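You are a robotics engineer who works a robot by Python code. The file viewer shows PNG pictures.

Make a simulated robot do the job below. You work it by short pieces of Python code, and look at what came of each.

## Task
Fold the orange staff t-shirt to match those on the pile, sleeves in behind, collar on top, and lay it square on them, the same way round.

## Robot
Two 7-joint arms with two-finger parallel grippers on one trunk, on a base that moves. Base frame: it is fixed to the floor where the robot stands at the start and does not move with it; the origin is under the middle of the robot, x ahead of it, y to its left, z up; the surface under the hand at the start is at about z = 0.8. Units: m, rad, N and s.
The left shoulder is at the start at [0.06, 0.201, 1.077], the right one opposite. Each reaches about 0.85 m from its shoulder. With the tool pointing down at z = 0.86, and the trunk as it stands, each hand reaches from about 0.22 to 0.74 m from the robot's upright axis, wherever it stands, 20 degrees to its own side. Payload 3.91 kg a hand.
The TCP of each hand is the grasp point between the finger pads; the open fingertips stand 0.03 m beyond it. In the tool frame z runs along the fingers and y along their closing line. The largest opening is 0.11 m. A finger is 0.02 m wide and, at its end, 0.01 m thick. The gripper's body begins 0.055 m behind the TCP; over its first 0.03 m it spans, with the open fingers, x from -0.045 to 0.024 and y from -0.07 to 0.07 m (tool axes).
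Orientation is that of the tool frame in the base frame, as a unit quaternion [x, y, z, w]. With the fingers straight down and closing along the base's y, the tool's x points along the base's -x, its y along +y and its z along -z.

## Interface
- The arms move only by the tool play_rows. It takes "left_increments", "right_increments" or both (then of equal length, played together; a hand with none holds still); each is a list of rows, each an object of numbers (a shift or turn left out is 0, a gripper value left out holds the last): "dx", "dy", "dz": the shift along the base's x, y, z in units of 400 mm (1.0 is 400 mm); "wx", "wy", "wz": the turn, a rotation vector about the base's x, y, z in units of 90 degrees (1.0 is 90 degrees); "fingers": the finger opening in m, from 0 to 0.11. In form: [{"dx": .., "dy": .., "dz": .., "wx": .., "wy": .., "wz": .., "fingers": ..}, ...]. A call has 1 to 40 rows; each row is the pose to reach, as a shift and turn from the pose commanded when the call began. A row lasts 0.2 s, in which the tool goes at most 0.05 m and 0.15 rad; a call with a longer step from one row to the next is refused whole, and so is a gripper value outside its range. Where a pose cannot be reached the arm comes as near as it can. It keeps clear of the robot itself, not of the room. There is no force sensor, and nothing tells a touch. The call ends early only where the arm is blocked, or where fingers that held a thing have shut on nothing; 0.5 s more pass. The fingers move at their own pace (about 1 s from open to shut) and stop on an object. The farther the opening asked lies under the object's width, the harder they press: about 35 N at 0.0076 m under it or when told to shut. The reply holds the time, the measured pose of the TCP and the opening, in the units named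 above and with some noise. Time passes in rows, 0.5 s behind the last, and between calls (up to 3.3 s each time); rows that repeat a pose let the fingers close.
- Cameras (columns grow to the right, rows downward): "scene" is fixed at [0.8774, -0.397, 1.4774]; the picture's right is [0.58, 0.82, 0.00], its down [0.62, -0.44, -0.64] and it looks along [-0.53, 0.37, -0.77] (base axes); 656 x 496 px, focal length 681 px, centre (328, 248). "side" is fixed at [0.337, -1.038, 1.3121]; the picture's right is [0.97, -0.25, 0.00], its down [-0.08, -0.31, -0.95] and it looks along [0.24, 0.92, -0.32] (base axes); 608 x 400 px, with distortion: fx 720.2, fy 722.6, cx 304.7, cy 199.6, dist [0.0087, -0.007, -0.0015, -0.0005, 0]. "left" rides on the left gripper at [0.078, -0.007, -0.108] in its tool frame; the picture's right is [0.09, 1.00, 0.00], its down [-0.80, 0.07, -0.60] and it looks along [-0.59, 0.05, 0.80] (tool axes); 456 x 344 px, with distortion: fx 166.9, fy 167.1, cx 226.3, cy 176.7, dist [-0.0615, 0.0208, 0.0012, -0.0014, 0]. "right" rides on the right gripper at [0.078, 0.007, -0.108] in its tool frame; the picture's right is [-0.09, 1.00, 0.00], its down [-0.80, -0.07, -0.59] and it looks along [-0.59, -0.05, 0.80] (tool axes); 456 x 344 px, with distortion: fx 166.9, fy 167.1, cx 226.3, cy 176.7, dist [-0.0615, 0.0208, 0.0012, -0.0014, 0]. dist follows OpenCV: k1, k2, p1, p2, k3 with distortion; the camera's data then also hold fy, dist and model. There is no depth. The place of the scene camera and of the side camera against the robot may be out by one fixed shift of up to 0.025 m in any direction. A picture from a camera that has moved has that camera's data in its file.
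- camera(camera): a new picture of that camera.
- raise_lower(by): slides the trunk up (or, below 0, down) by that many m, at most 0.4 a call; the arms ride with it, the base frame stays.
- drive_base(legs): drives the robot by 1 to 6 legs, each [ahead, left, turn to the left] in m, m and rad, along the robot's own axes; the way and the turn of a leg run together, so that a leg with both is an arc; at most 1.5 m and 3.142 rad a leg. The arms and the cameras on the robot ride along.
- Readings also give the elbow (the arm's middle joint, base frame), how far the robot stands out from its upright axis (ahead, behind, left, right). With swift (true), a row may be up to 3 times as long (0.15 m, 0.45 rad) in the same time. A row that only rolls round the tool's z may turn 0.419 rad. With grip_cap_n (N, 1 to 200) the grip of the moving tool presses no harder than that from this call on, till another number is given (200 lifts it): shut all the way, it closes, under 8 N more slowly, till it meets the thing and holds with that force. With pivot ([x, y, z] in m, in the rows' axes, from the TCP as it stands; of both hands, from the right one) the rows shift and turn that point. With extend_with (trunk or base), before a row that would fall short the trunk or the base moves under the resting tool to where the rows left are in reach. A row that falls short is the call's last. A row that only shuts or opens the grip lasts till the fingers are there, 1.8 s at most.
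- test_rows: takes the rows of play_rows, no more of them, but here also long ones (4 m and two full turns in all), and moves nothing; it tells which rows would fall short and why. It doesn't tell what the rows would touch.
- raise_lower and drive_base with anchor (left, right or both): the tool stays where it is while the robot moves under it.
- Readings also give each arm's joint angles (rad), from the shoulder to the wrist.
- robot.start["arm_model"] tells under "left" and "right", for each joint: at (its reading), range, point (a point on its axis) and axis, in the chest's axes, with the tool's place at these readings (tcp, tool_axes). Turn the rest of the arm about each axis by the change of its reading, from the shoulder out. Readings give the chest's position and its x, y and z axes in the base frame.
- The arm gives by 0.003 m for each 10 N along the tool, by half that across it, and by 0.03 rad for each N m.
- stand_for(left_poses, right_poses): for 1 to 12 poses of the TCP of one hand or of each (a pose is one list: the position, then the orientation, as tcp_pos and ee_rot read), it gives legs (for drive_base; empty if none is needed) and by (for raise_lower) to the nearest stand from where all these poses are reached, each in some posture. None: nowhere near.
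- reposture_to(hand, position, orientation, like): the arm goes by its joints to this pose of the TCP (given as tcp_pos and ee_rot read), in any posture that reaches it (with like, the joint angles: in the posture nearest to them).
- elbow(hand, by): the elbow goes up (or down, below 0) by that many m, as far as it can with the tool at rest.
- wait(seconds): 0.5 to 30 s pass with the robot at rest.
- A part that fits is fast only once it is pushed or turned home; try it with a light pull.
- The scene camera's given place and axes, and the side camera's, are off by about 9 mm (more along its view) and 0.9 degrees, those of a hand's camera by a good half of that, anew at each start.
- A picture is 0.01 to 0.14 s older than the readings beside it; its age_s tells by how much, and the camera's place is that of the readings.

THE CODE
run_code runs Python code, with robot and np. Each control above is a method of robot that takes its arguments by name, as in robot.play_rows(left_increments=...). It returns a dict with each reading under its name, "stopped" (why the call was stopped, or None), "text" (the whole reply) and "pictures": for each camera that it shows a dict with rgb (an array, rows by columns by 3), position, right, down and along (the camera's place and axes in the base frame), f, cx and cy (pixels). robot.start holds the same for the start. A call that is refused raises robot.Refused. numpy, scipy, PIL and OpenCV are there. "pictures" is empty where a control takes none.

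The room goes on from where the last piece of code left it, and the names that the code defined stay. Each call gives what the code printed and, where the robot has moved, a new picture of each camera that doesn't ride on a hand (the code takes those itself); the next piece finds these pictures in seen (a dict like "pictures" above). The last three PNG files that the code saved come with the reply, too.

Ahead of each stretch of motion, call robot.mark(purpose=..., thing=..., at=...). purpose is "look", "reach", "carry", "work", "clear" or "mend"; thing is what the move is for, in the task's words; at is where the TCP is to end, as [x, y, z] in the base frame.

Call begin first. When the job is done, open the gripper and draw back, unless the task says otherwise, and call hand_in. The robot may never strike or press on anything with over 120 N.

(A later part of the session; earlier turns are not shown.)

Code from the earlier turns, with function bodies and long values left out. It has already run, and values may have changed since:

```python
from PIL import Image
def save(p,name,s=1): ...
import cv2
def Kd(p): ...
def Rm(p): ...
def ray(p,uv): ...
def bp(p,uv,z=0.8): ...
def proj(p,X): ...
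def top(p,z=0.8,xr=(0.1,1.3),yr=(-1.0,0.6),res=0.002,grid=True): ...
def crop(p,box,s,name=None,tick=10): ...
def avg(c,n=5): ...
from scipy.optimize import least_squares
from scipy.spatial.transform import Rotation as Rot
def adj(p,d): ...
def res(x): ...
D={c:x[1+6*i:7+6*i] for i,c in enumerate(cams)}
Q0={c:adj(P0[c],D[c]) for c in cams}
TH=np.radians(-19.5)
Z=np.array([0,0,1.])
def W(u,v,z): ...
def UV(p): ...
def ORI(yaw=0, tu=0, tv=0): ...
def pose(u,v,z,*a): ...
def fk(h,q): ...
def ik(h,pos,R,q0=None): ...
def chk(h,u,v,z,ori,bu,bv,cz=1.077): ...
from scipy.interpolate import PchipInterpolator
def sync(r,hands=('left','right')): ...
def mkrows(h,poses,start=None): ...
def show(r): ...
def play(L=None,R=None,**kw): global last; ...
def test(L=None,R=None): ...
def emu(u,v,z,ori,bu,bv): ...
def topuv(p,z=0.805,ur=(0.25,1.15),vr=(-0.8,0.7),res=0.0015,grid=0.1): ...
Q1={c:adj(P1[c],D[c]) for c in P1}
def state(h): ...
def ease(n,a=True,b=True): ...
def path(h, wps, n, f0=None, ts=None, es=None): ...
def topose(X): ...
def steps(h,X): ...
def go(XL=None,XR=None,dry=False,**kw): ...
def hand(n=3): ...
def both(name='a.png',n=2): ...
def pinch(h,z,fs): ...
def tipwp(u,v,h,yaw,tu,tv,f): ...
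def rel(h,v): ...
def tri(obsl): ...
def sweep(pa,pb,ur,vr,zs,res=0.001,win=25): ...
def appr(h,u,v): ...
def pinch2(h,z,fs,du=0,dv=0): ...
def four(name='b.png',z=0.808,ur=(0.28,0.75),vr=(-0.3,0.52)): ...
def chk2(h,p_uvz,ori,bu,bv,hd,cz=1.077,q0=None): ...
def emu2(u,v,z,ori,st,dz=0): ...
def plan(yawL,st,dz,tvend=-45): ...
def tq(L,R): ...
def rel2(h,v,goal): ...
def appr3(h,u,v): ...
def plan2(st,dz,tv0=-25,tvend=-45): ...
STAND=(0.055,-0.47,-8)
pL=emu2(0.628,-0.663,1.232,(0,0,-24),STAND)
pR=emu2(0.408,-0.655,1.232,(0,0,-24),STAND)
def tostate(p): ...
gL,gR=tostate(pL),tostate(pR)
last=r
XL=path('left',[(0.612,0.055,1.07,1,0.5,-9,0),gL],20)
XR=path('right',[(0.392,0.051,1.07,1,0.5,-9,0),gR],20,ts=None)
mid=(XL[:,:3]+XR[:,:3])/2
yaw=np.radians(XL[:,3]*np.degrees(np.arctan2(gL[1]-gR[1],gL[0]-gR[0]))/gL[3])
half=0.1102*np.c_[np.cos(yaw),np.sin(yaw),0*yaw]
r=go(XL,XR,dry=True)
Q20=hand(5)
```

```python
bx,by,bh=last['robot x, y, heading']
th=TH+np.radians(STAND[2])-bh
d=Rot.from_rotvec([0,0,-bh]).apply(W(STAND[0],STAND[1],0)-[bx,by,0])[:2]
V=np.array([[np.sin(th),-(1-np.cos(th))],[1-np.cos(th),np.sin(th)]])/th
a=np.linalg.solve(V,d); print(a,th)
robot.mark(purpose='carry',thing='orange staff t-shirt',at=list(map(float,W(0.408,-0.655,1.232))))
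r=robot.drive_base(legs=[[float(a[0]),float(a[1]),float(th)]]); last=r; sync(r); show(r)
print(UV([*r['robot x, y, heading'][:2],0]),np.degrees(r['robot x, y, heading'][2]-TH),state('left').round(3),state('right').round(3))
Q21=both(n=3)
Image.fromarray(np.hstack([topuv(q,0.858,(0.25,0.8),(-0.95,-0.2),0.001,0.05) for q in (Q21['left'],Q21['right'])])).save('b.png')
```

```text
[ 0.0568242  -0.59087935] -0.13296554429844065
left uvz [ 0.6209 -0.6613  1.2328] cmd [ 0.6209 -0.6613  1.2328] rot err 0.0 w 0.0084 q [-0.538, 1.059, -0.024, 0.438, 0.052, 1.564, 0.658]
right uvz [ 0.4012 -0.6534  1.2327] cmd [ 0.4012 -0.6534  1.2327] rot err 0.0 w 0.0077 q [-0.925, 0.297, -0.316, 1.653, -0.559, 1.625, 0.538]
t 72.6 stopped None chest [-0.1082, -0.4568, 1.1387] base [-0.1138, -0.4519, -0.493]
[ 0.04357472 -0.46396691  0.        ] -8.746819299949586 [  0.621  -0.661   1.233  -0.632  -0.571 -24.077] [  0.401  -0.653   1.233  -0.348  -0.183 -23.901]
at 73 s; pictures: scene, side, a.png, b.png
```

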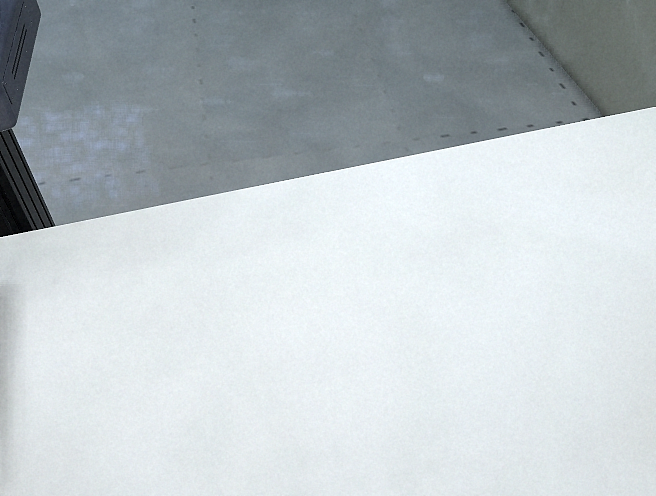

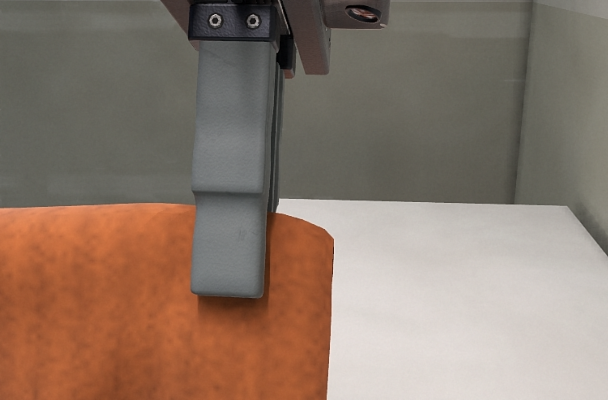

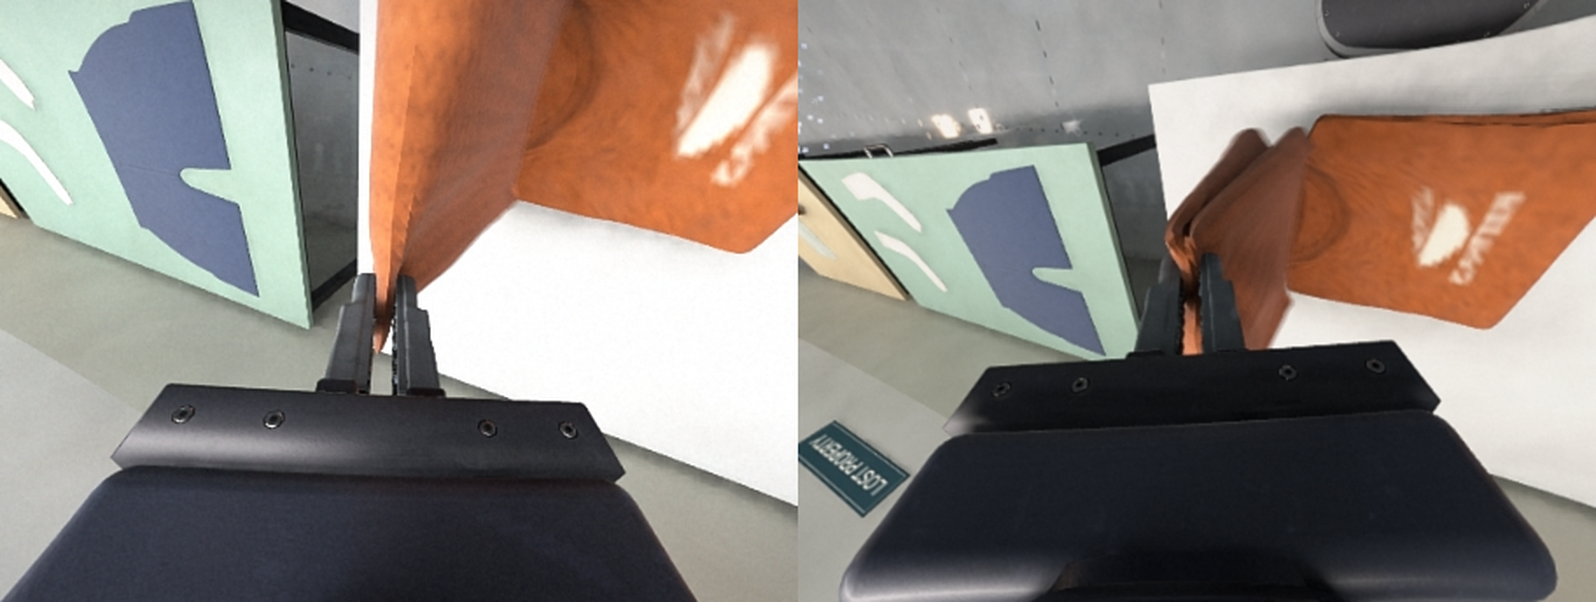

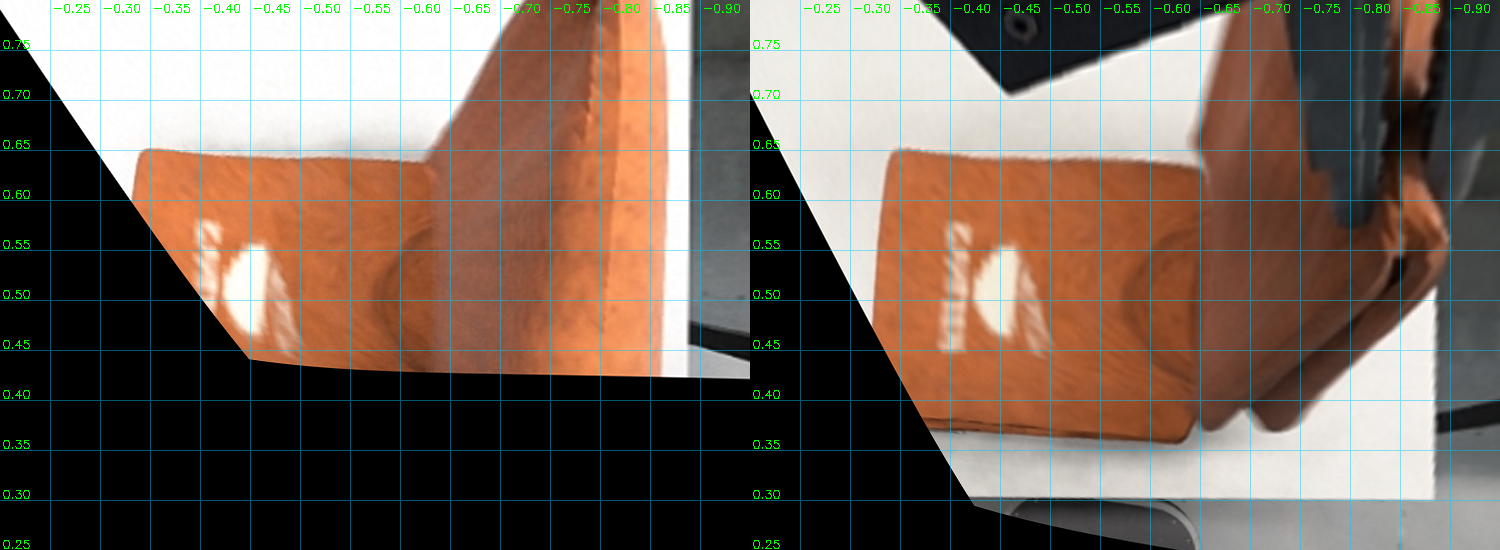

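```python
Q21=hand(1)
def align(pa,pb,z,ur,vr,res=0.001):
    a,b=[cv2.cvtColor(topuv(p,z,ur,vr,res,0),cv2.COLOR_RGB2GRAY).astype(np.float32) for p in(pa,pb)]
    M=np.eye(2,3,dtype=np.float32)
    cc,M=cv2.findTransformECC(a,b,M,cv2.MOTION_TRANSLATION,(3,200,1e-6),None,15)
    return round(cc,3),round(-M[1,2]*res,4),round(-M[0,2]*res,4)
print('table corner',align(Q20['right'],Q21['right'],0.802,(0.25,0.36),(-0.96,-0.85)))
for z in [0.85,0.855,0.86,0.865,0.87]:
    print(z,align(Q20['right'],Q21['right'],z,(0.43,0.6),(-0.52,-0.35)),align(Q0['right'],Q20['right'],z,(0.46,0.6),(-0.47,-0.35)),align(Q21['left'],Q21['right'],z,(0.5,0.6),(-0.52,-0.40)))
Image.fromarray(np.hstack([topuv(q,0.802,(0.25,1.15),(-1.0,-0.6),0.001,0.05) for q in (Q20['right'],Q21['right'],Q20['left'],Q21['left'])])).save('a.png')
Image.fromarray(np.hstack([topuv(q,0.858,(0.33,0.73),(-0.75,-0.25),0.0007,0.05) for q in (Q21['left'],Q21['right'])])).save('b.png')
```

```text
table corner (0.77, np.float32(-0.0103), np.float32(-0.0082))
0.85 (0.966, np.float32(-0.0028), np.float32(-0.0043)) (0.973, np.float32(-0.0044), np.float32(-0.0024)) (0.992, np.float32(0.0012), np.float32(-0.001))
0.855 (0.97, np.float32(-0.0029), np.float32(-0.0107)) (0.995, np.float32(-0.004), np.float32(-0.0022)) (0.993, np.float32(-0.001), np.float32(-0.0008))
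0.86 (0.968, np.float32(-0.0029), np.float32(-0.0172)) (0.986, np.float32(-0.0034), np.float32(-0.002)) (0.989, np.float32(-0.0032), np.float32(-0.0006))
0.865 (0.971, np.float32(-0.003), np.float32(-0.0237)) (0.998, np.float32(-0.0029), np.float32(-0.0019)) (0.971, np.float32(-0.0054), np.float32(-0.0005))
0.87 (0.969, np.float32(-0.003), np.float32(-0.0302)) (0.986, np.float32(-0.0024), np.float32(-0.0017)) (0.99, np.float32(-0.0077), np.float32(-0.0002))
at 75 s; pictures: a.png, b.png
```

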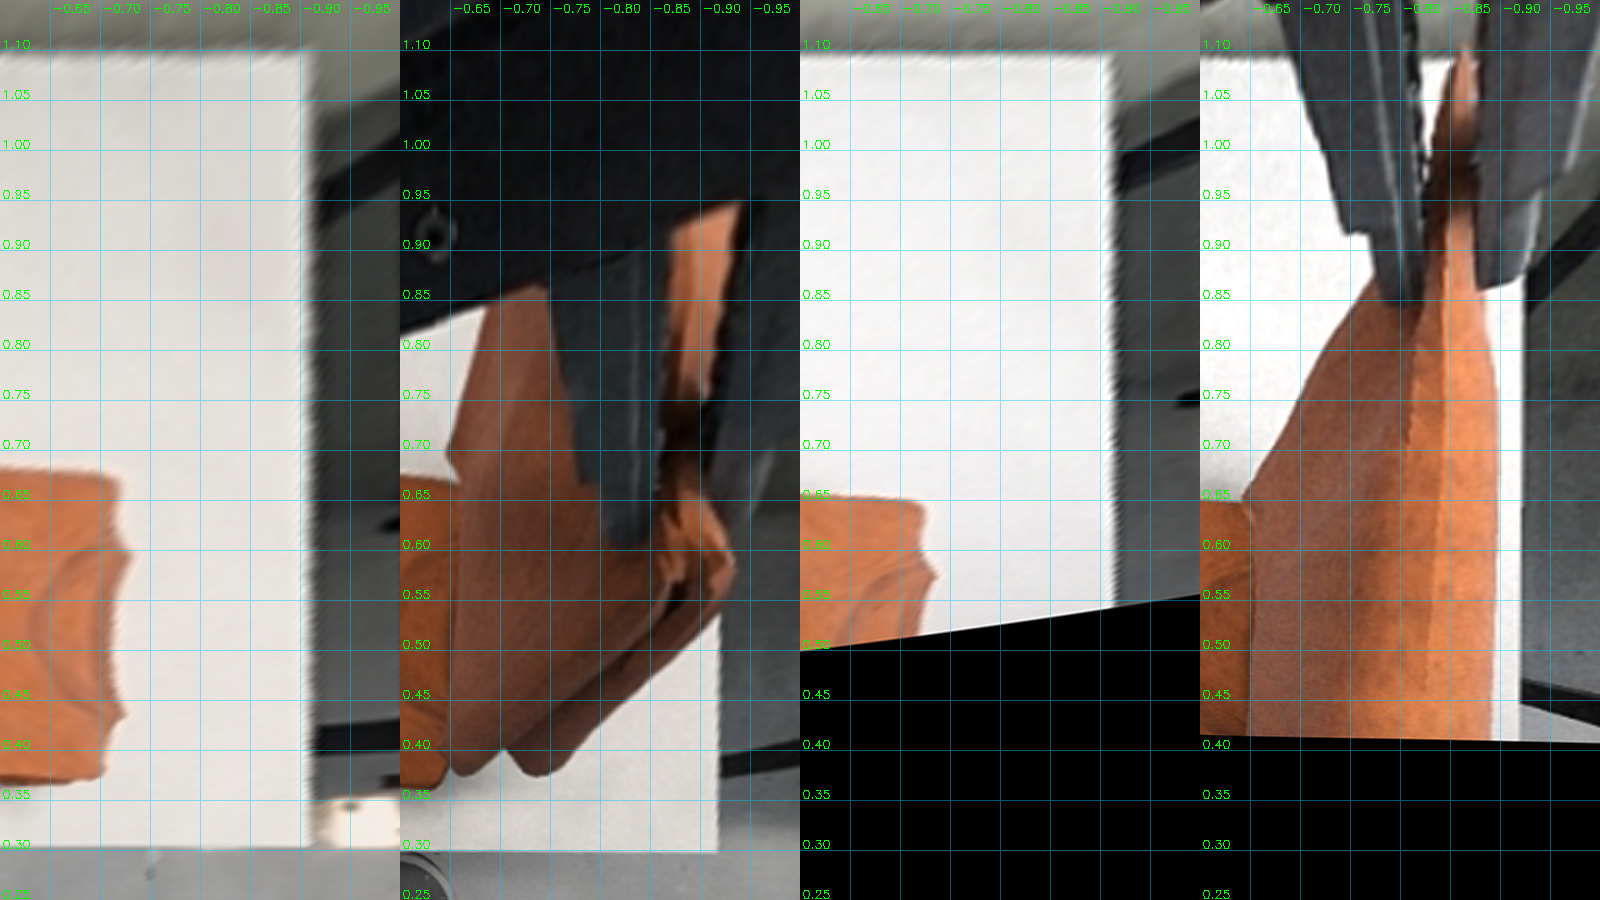

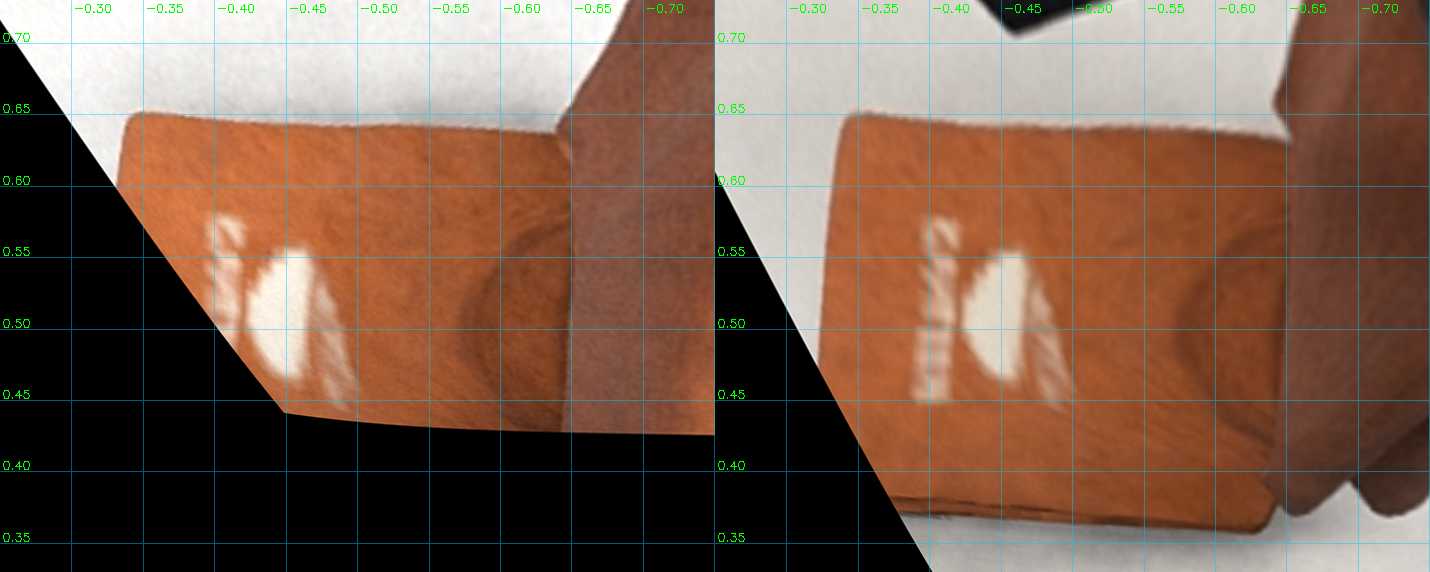

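```python
PY=-3.1; HALF=0.1101
def axis_u(v): return 0.514+0.054*(v+0.32)
def lay(v,z,tv,f=0.0,du=0.0,yaw=None):
    yaw=PY if yaw is None else yaw
    R=Rot.from_rotvec(Z*np.radians(yaw))*ORI(0,0,tv); out=[]
    a=least_squares(lambda a:(ORI(*a)*R.inv()).as_rotvec(),np.array([yaw,0,tv],float)).x
    for sg in(1,-1):
        tip=W(axis_u(v)+du+sg*HALF*np.cos(np.radians(yaw)),v+sg*HALF*np.sin(np.radians(yaw)),z)
        out.append(np.r_[UV(tip-0.03*R.as_matrix()[:,2]),a,f])
    return out
wp=[lay(-0.667,1.165,-25,du=0.004),lay(-0.645,1.135,-26),lay(-0.595,1.105,-28),lay(-0.52,1.06,-31)]
ts=[0.22,0.42,0.66,1]
XL=path('left',[w[0] for w in wp],15,ts=ts);XR=path('right',[w[1] for w in wp],15,ts=ts)
print(np.linalg.norm(XL[:,:3]-XR[:,:3],axis=1).round(4))
rest=[lay(-0.412,0.968,-38),lay(-0.337,0.877,-45),lay(-0.29,0.90,-42,0.03)]
r=test(topose(XL)+topose([w[0] for w in rest]),topose(XR)+topose([w[1] for w in rest]))
if 'every row is in reach' in r['text']:
    robot.mark(purpose='carry',thing='orange staff t-shirt, onto the pile',at=list(map(float,W(*rest[1][1][:3]))))
    go(XL,XR)
    Q22=both()
    Image.fromarray(np.hstack([topuv(q,0.858,(0.3,0.73),(-0.8,-0.25),0.0008,0.05) for q in (Q22['left'],Q22['right'])])).save('b.png')
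```

```text
[0.2199 0.22   0.2201 0.2202 0.2203 0.2202 0.2202 0.2202 0.2202 0.2202
 0.2202 0.2202 0.2202 0.2202 0.2202]
every row is in reach
left max step (np.float64(0.0223), 0.013)
right max step (np.float64(0.0223), 0.015)
left uvz [ 0.6143 -0.5095  1.0855] cmd [ 0.614  -0.5105  1.0857] rot err 0.37 w 0.0081 q [-0.154, 0.745, 0.058, 1.332, 0.161, 0.983, 0.204]
right uvz [ 0.3939 -0.4969  1.0858] cmd [ 0.3941 -0.4986  1.0857] rot err 0.29 w 0.0077 q [-1.052, 0.794, -0.209, 1.641, -0.438, 1.421, 0.97]
t 79.4 stopped None chest [-0.1075, -0.4554, 1.1387] base [-0.1137, -0.4517, -0.493]
at 80 s; pictures: scene, side, a.png, b.png
```

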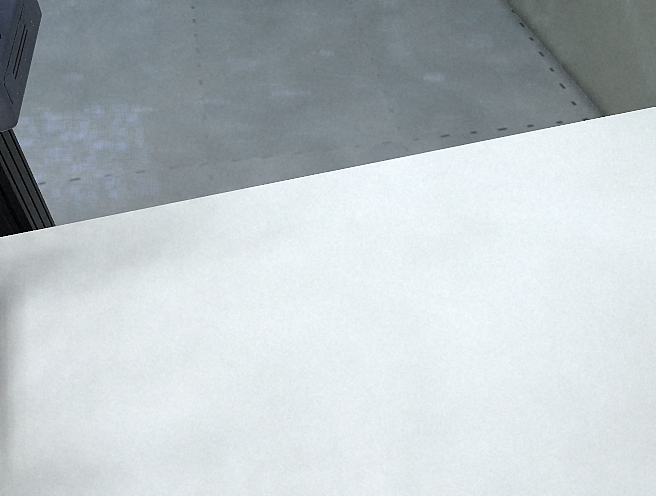

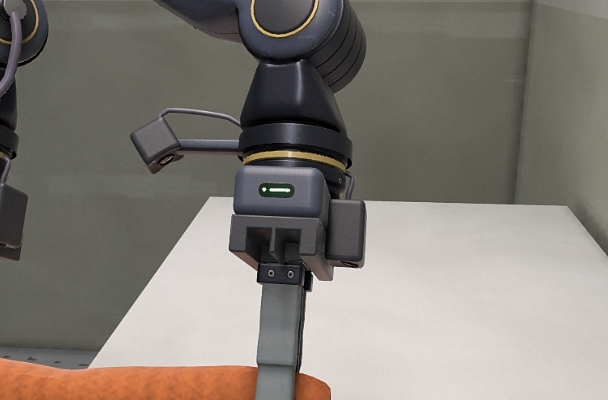

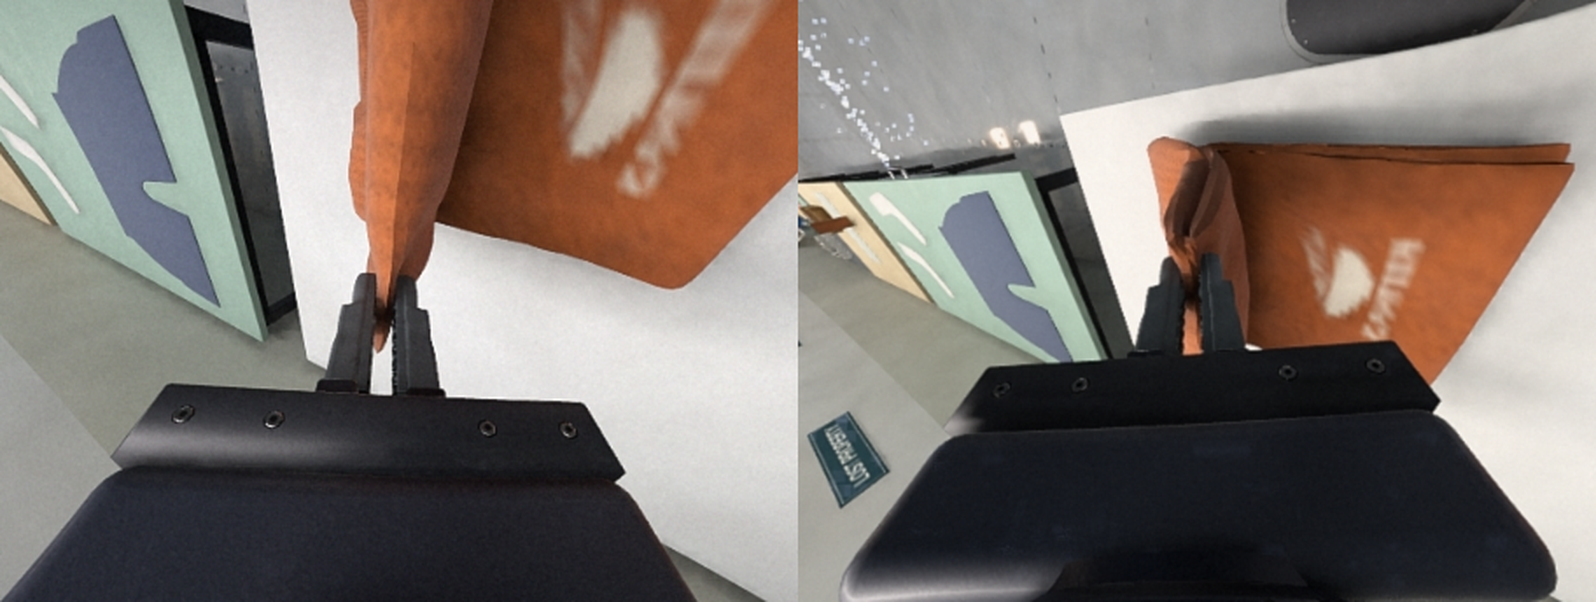

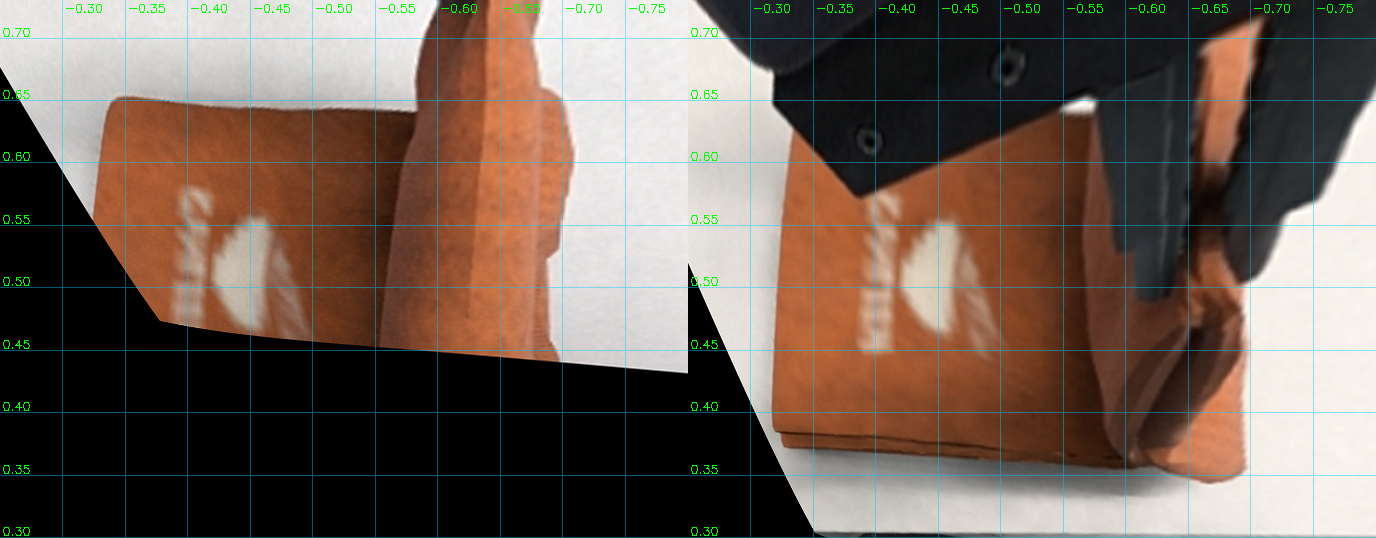

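```python
Q22=hand(5)
crop(Q22['left'],(170,0,300,180),6,'a.png')
crop(Q22['right'],(170,60,300,200),7,'b.png')
```

```text
at 80 s; pictures: a.png, b.png
```

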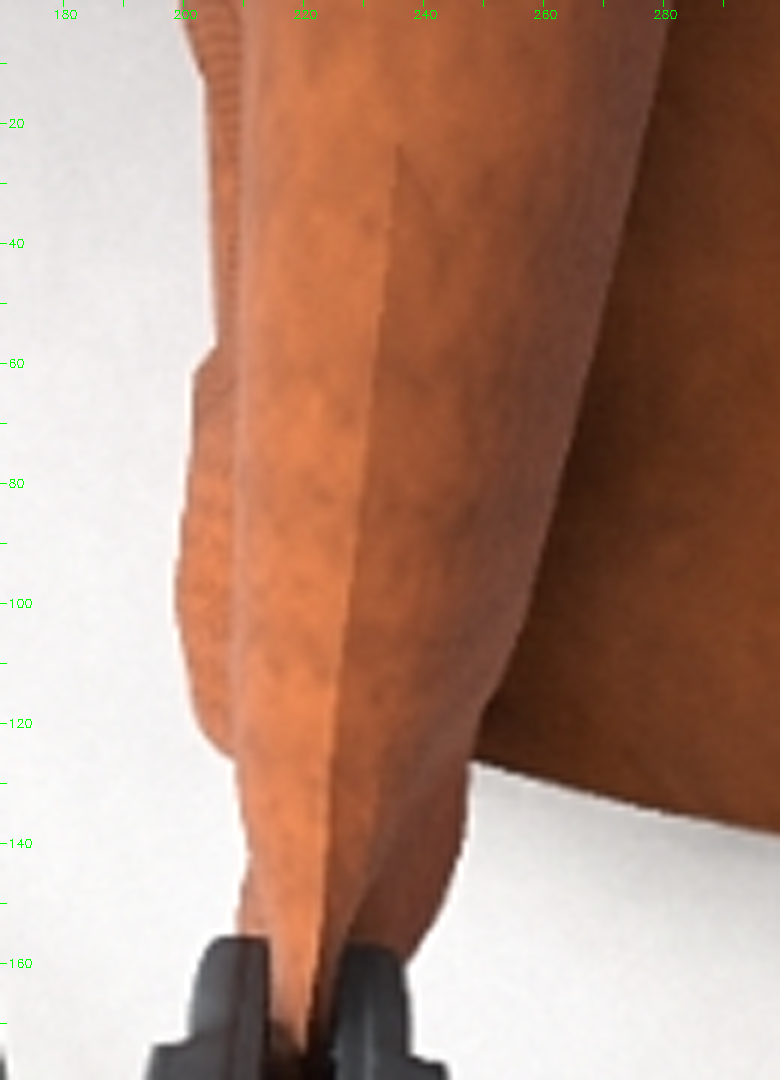

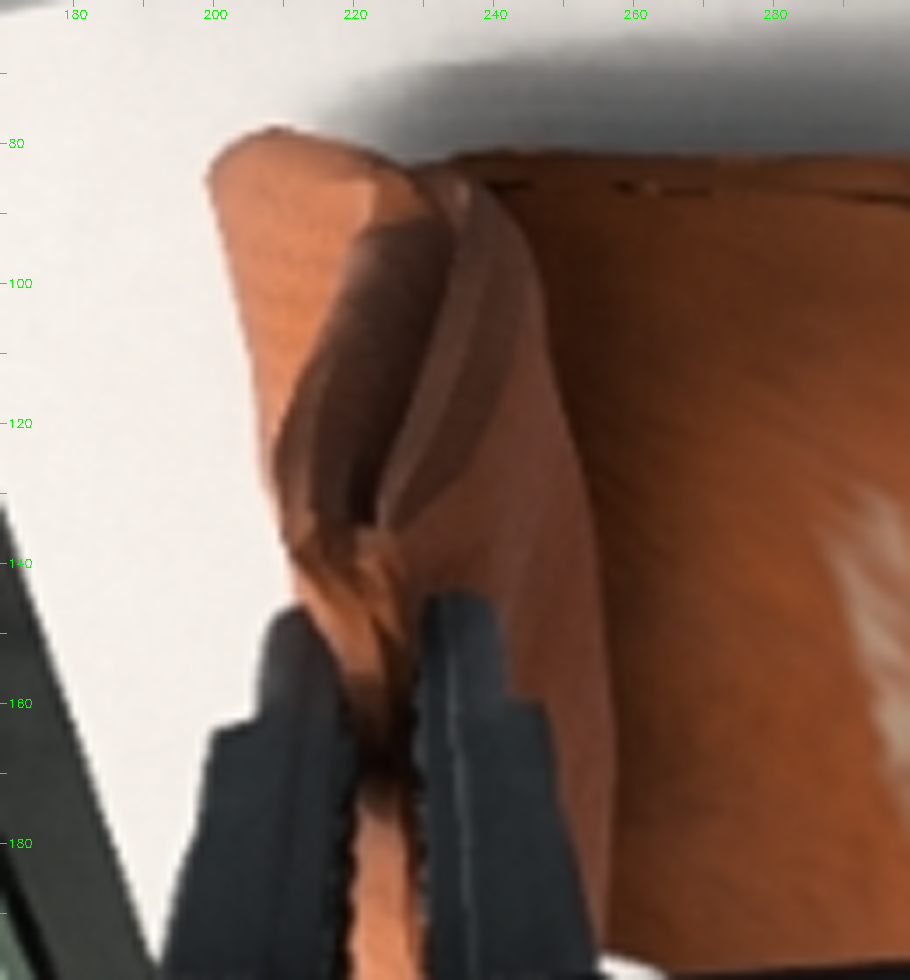

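```python
wp=[lay(-0.462,1.012,-34),lay(-0.412,0.968,-38),lay(-0.366,0.92,-42)]
XL=path('left',[w[0] for w in wp],14);XR=path('right',[w[1] for w in wp],14)
r=test(topose(XL),topose(XR))
if 'every row is in reach' in r['text']:
    go(XL,XR)
    Q23=both()
    Image.fromarray(np.hstack([topuv(q,0.865,(0.3,0.73),(-0.8,-0.25),0.0008,0.05) for q in (Q23['left'],Q23['right'])])).save('b.png')
```

```text
every row is in reach
left max step (np.float64(0.0196), 0.021)
right max step (np.float64(0.0196), 0.021)
left uvz [ 0.6226 -0.3512  0.9416] cmd [ 0.6225 -0.3519  0.9423] rot err 0.33 w 0.0081 q [0.403, 0.899, 0.185, 1.41, 0.311, 0.909, -0.398]
right uvz [ 0.4023 -0.3377  0.942 ] cmd [ 0.4027 -0.34    0.9423] rot err 0.24 w 0.0077 q [-1.147, 1.506, -0.155, 0.956, -0.36, 1.642, 1.107]
t 83.2 stopped None chest [-0.1068, -0.4542, 1.1387] base [-0.1137, -0.4518, -0.493]
at 83 s; pictures: scene, side, a.png, b.png
```

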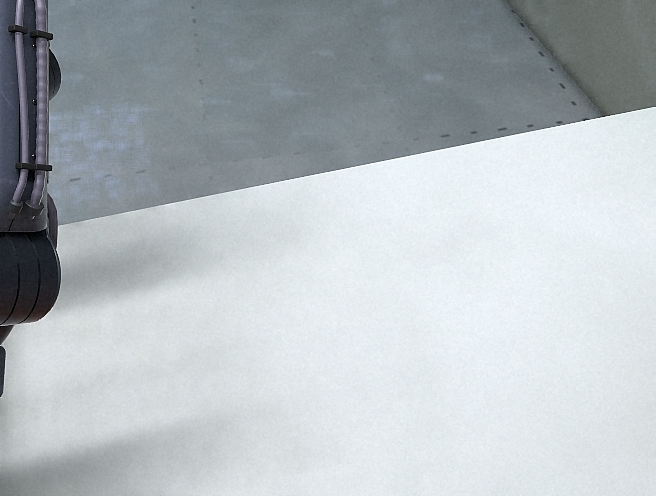

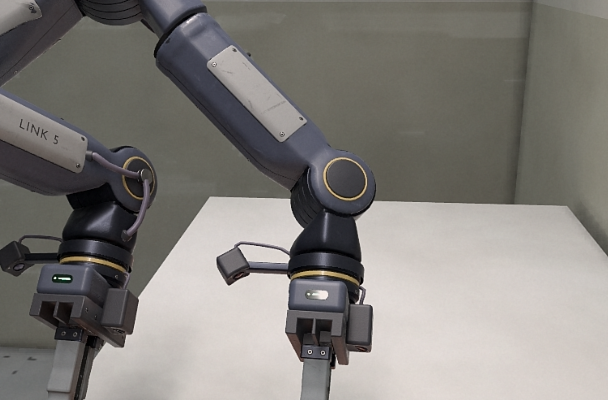

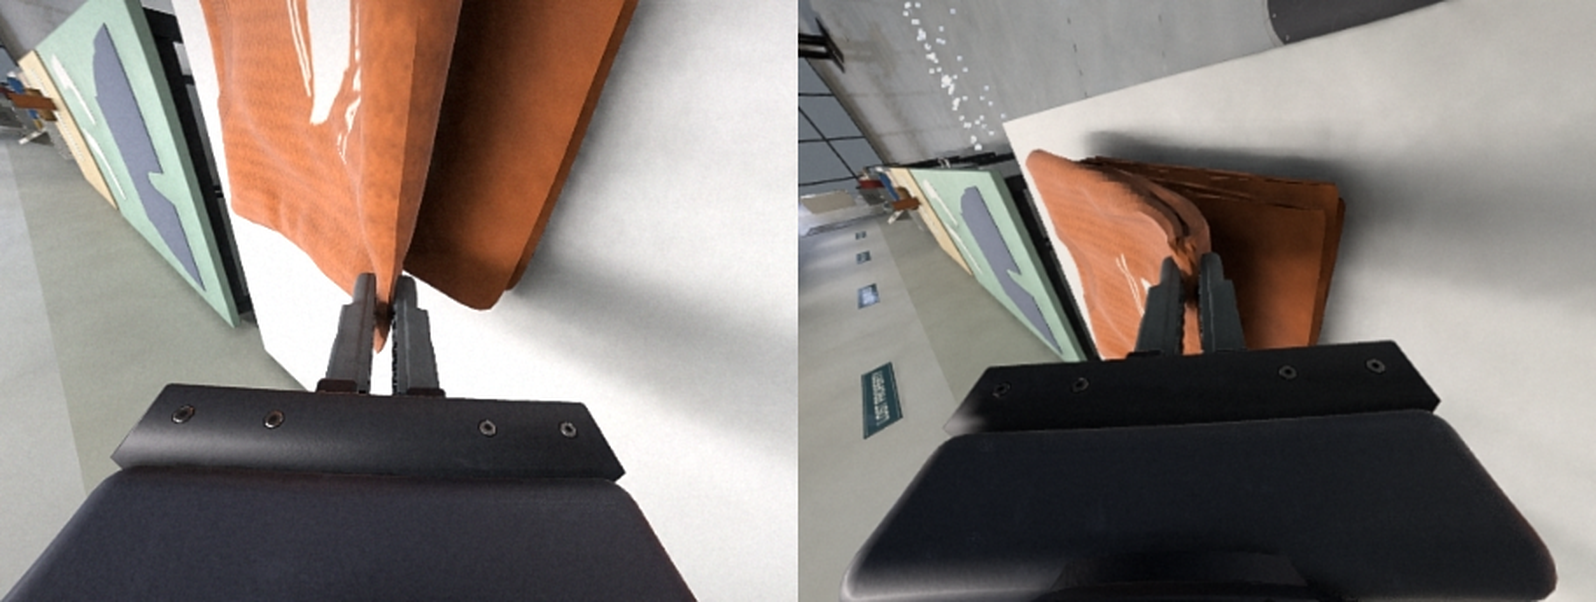

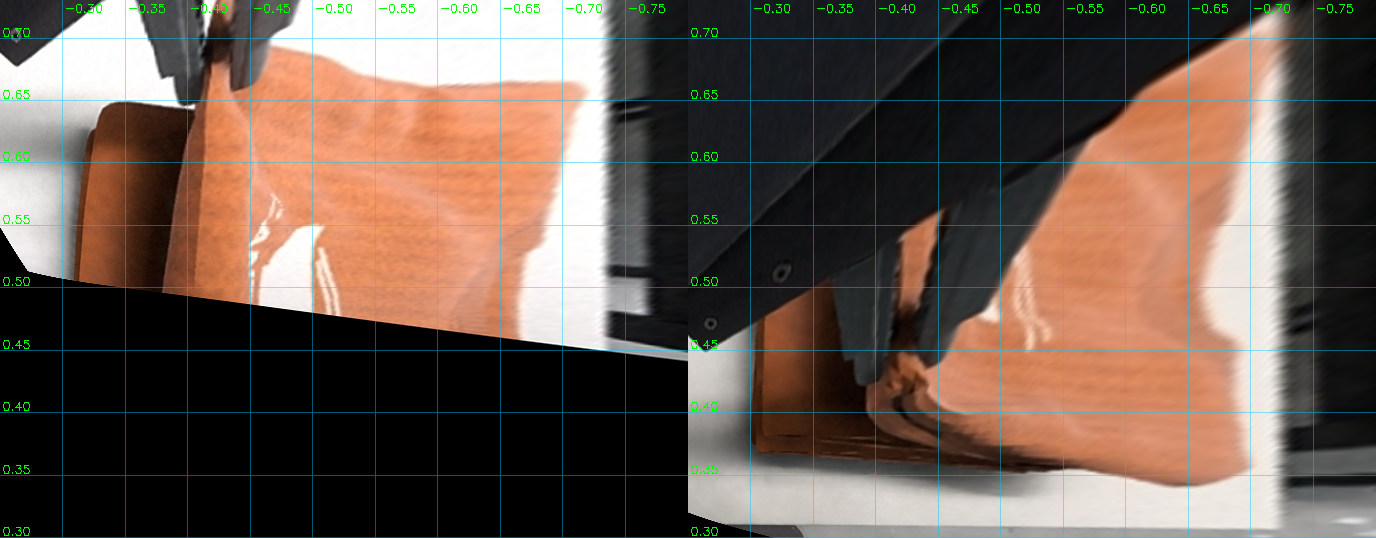

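```python
Q23=hand(5)
crop(Q23['left'],(100,0,330,200),5,'a.png')
crop(Q23['right'],(110,60,330,215),5.5,'b.png')
for z in [0.875,0.885,0.895]:
    print(z,UV(bp(Q23['left'],[(133,121),(128,60)],z)).round(3).tolist(),UV(bp(Q23['right'],[(131,90),(136,85.5)],z)).round(3).tolist())
print(UV(Q23['left']['position']),UV(Q23['right']['position']))
```

```text
0.875 [[0.656, -0.686, 0.875], [0.539, -0.639, 0.875]] [[0.348, -0.654, 0.875], [0.341, -0.621, 0.875]]
0.885 [[0.648, -0.658, 0.885], [0.539, -0.614, 0.885]] [[0.347, -0.627, 0.885], [0.34, -0.595, 0.885]]
0.895 [[0.641, -0.63, 0.895], [0.54, -0.589, 0.895]] [[0.346, -0.599, 0.895], [0.34, -0.57, 0.895]]
[ 0.54389835 -0.27792347  1.02169303] [ 0.33072092 -0.25362988  1.01927176]
at 83 s; pictures: a.png, b.png
```

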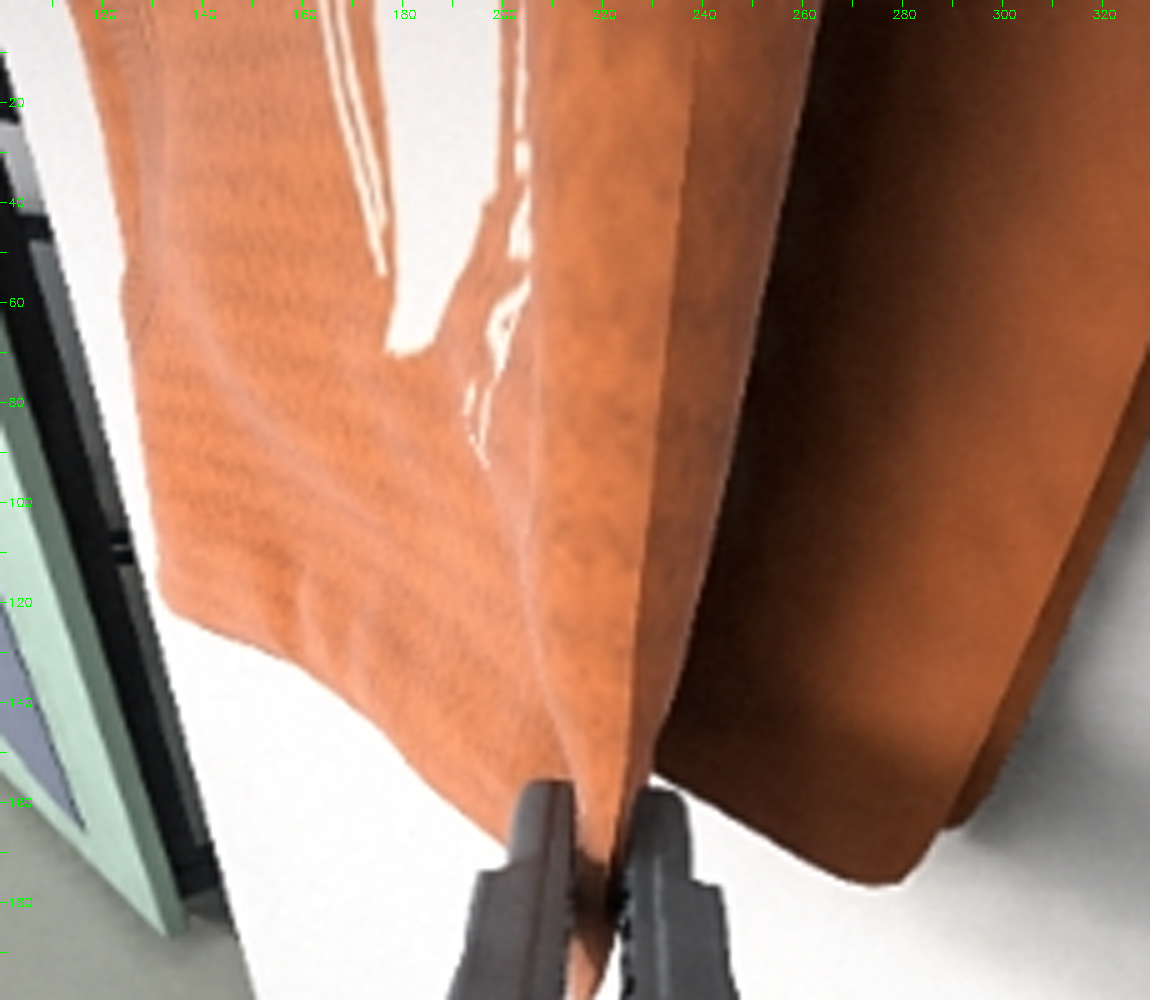

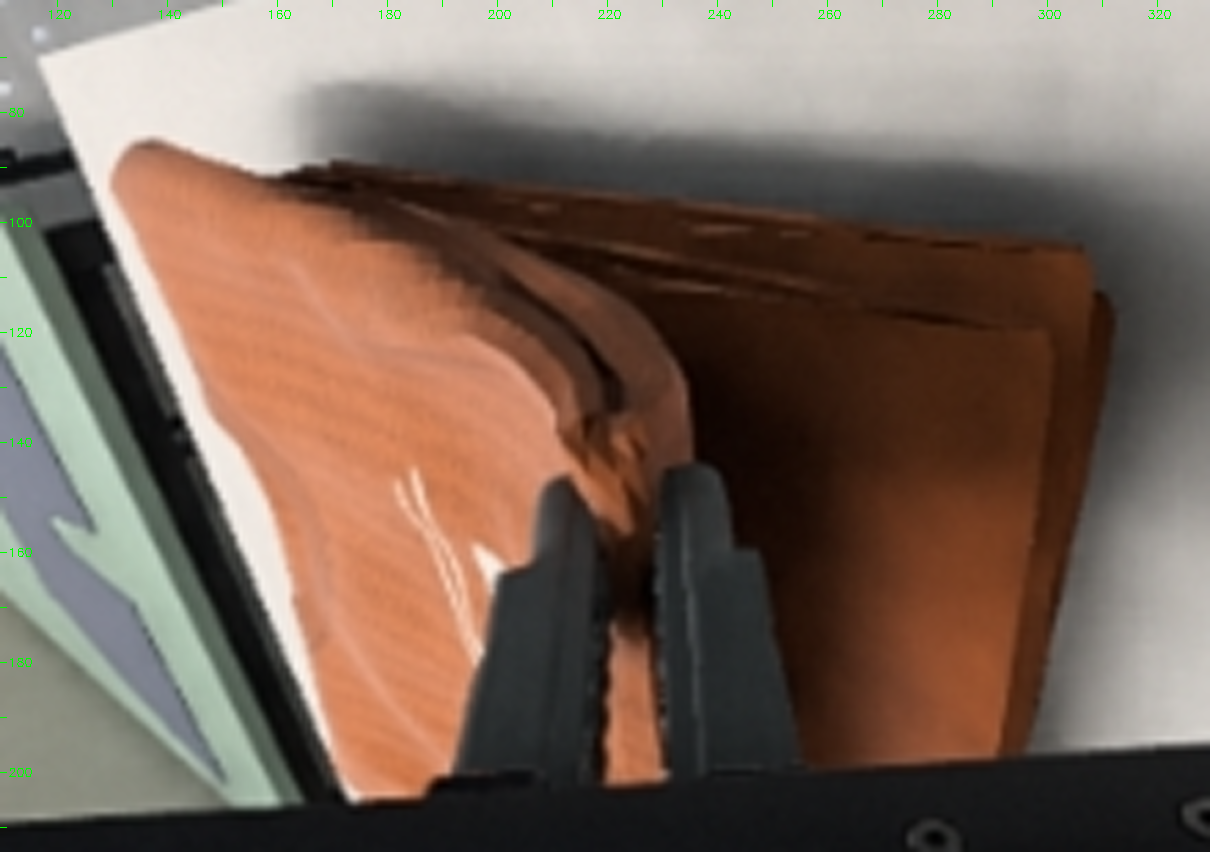

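```python
wp=[lay(-0.348,0.896,-45),lay(-0.336,0.879,-47)]
XL=path('left',[w[0] for w in wp],6);XR=path('right',[w[1] for w in wp],6)
r=test(topose(XL),topose(XR))
if 'every row is in reach' in r['text']:
    go(XL,XR)
    Q24=both()
    Image.fromarray(np.hstack([topuv(q,0.872,(0.3,0.73),(-0.8,-0.25),0.0008,0.05) for q in (Q24['left'],Q24['right'])])).save('b.png')
    crop(Q24['right'],(100,60,330,215),5.5,'c.png')
```

```text
every row is in reach
left max step (np.float64(0.0111), 0.018)
right max step (np.float64(0.0111), 0.018)
left uvz [ 0.6245 -0.3196  0.8991] cmd [ 0.6243 -0.32    0.8995] rot err 0.19 w 0.0081 q [0.531, 1.011, 0.216, 1.326, 0.335, 0.96, -0.532]
right uvz [ 0.4041 -0.3068  0.8994] cmd [ 0.4044 -0.3081  0.8995] rot err 0.17 w 0.0077 q [-1.152, 1.765, -0.166, 0.595, -0.365, 1.829, 1.087]
t 85.6 stopped None chest [-0.1068, -0.4541, 1.1387] base [-0.1137, -0.4517, -0.493]
at 86 s; pictures: scene, side, a.png, b.png, c.png
```

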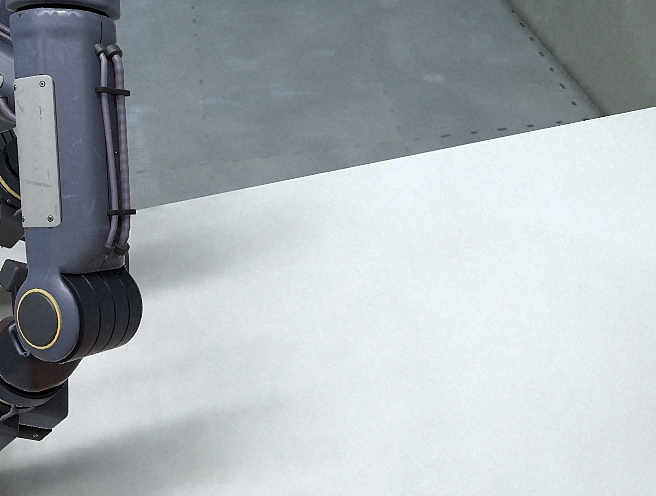

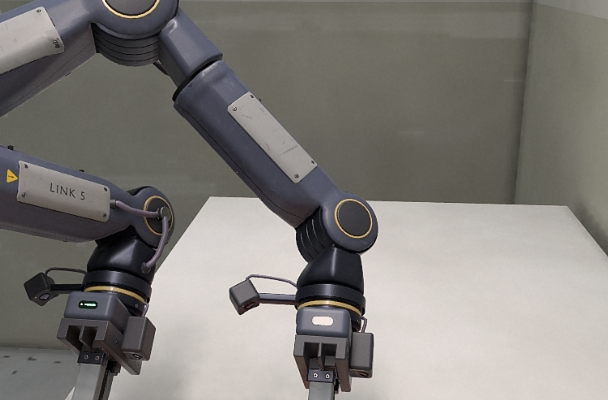

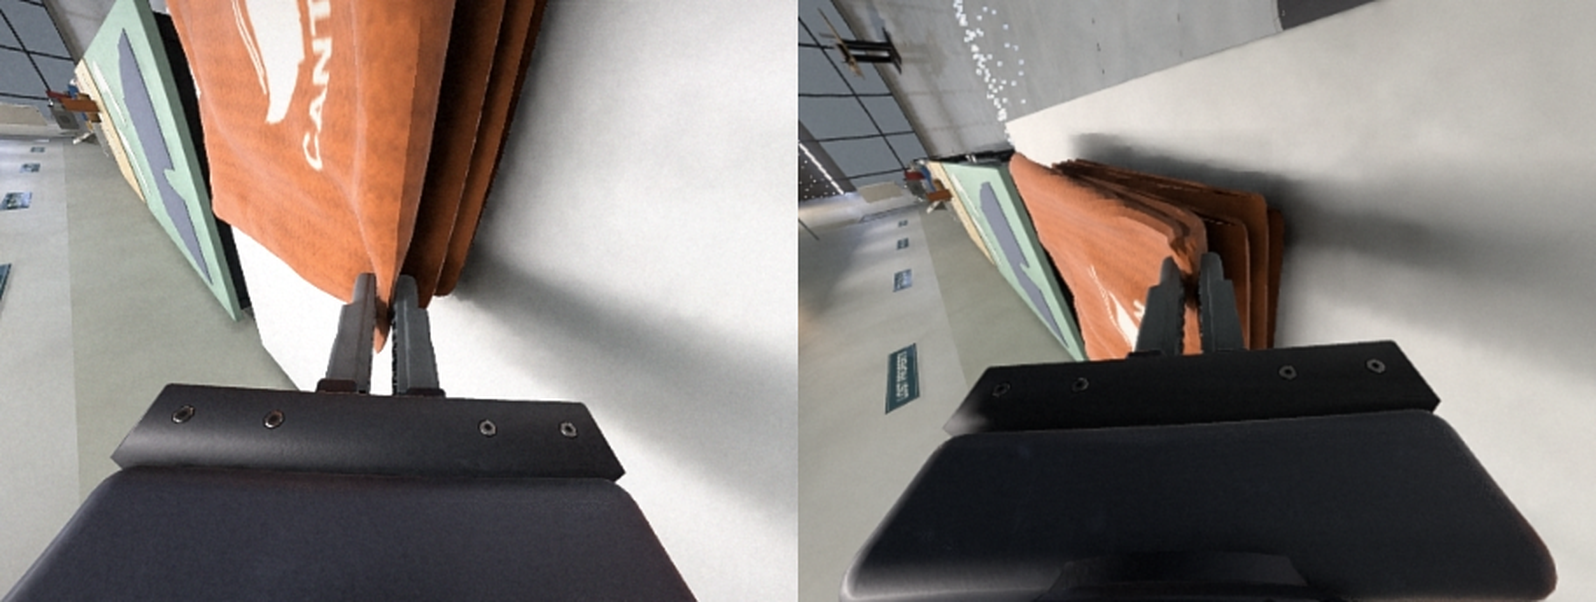

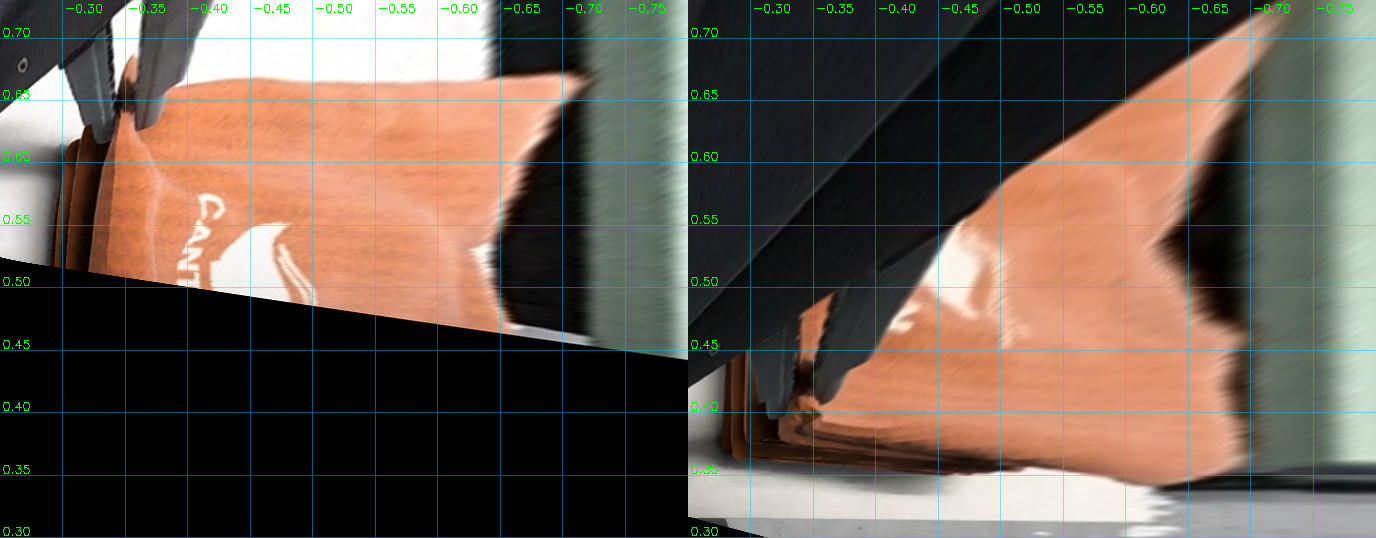

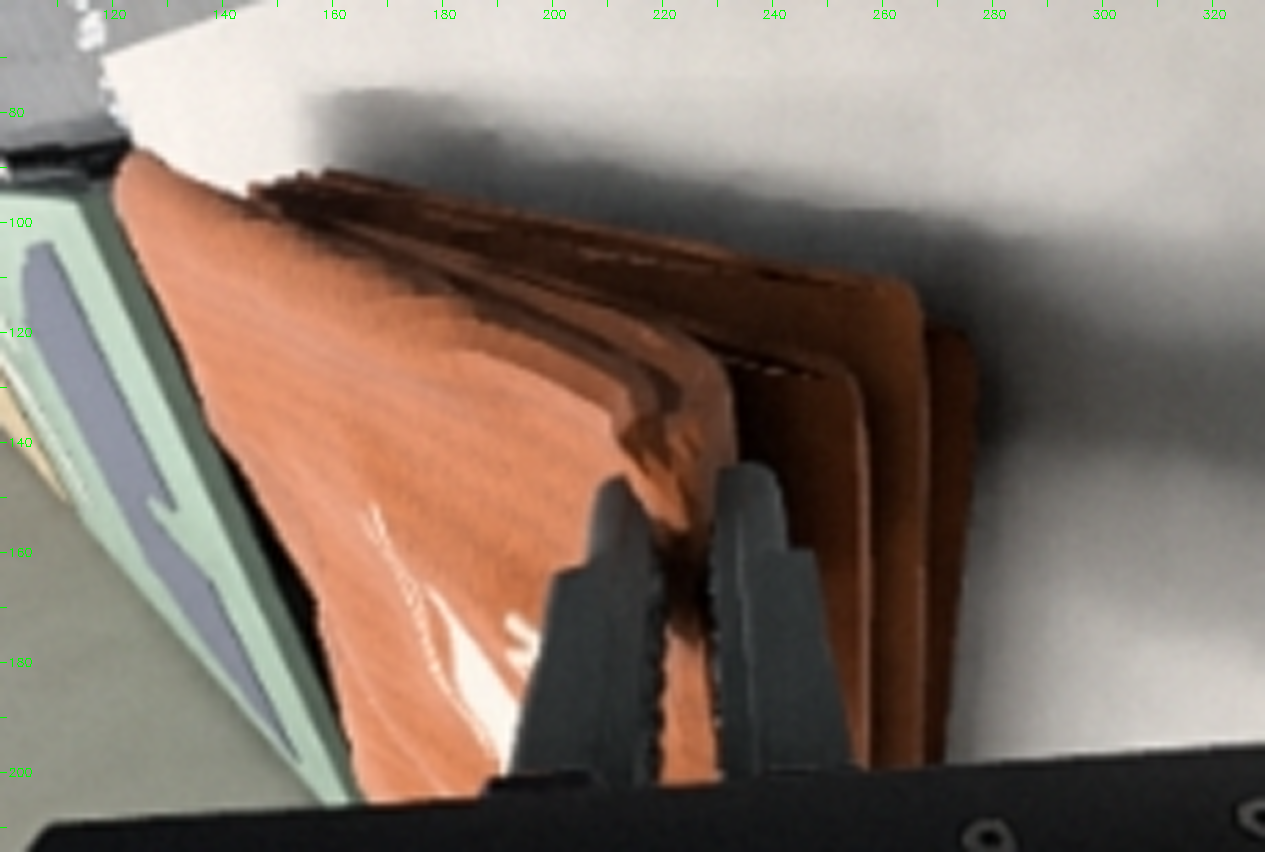

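```python
def rel3(i,goal):
    A=[lay(-0.336,0.880,-47,0.02)[i],lay(-0.336,0.882,-47,0.034)[i],lay(-0.336,0.882,-47,0.034)[i]]
    K=np.array([A[-1],lay(-0.295,0.908,-40,0.036)[i],lay(-0.283,0.96,-28,0.055)[i],goal])
    return np.vstack([A,PchipInterpolator([0,0.24,0.45,1],K)(ease(17))])
XL=rel3(0,(0.56,-0.20,1.13,0,8,-8,0.11));XR=rel3(1,(0.40,-0.44,1.13,0,14,0,0.11))
r=go(XL,XR,dry=True)
if 'every row is in reach' in r['text']:
    robot.mark(purpose='clear',thing='orange staff t-shirt',at=list(map(float,W(*XR[-1][:3]))))
    go(XL,XR)
    Q25=both(n=4)
    Image.fromarray(np.hstack([topuv(q,0.875,(0.3,0.73),(-0.75,-0.25),0.0007,0.05) for q in (Q25['left'],Q25['right'])])).save('b.png')
```

```text
left max step (np.float64(0.0221), 0.081)
right max step (np.float64(0.0303), 0.079)
every row is in reach
left max step (np.float64(0.0221), 0.081)
right max step (np.float64(0.0303), 0.079)
left uvz [ 0.56   -0.1987  1.1287] cmd [ 0.56 -0.2   1.13] rot err 0.34 w 0.11 q [0.131, 0.25, -0.122, 1.621, -0.175, 1.065, -0.047]
right uvz [ 0.4    -0.4391  1.1304] cmd [ 0.4  -0.44  1.13] rot err 0.17 w 0.1097 q [-1.04, 0.515, -0.124, 1.792, -0.389, 0.977, 0.976]
t 90.1 stopped None chest [-0.108, -0.4547, 1.1387] base [-0.1137, -0.4517, -0.493]
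at 90 s; pictures: scene, side, a.png, b.png
```

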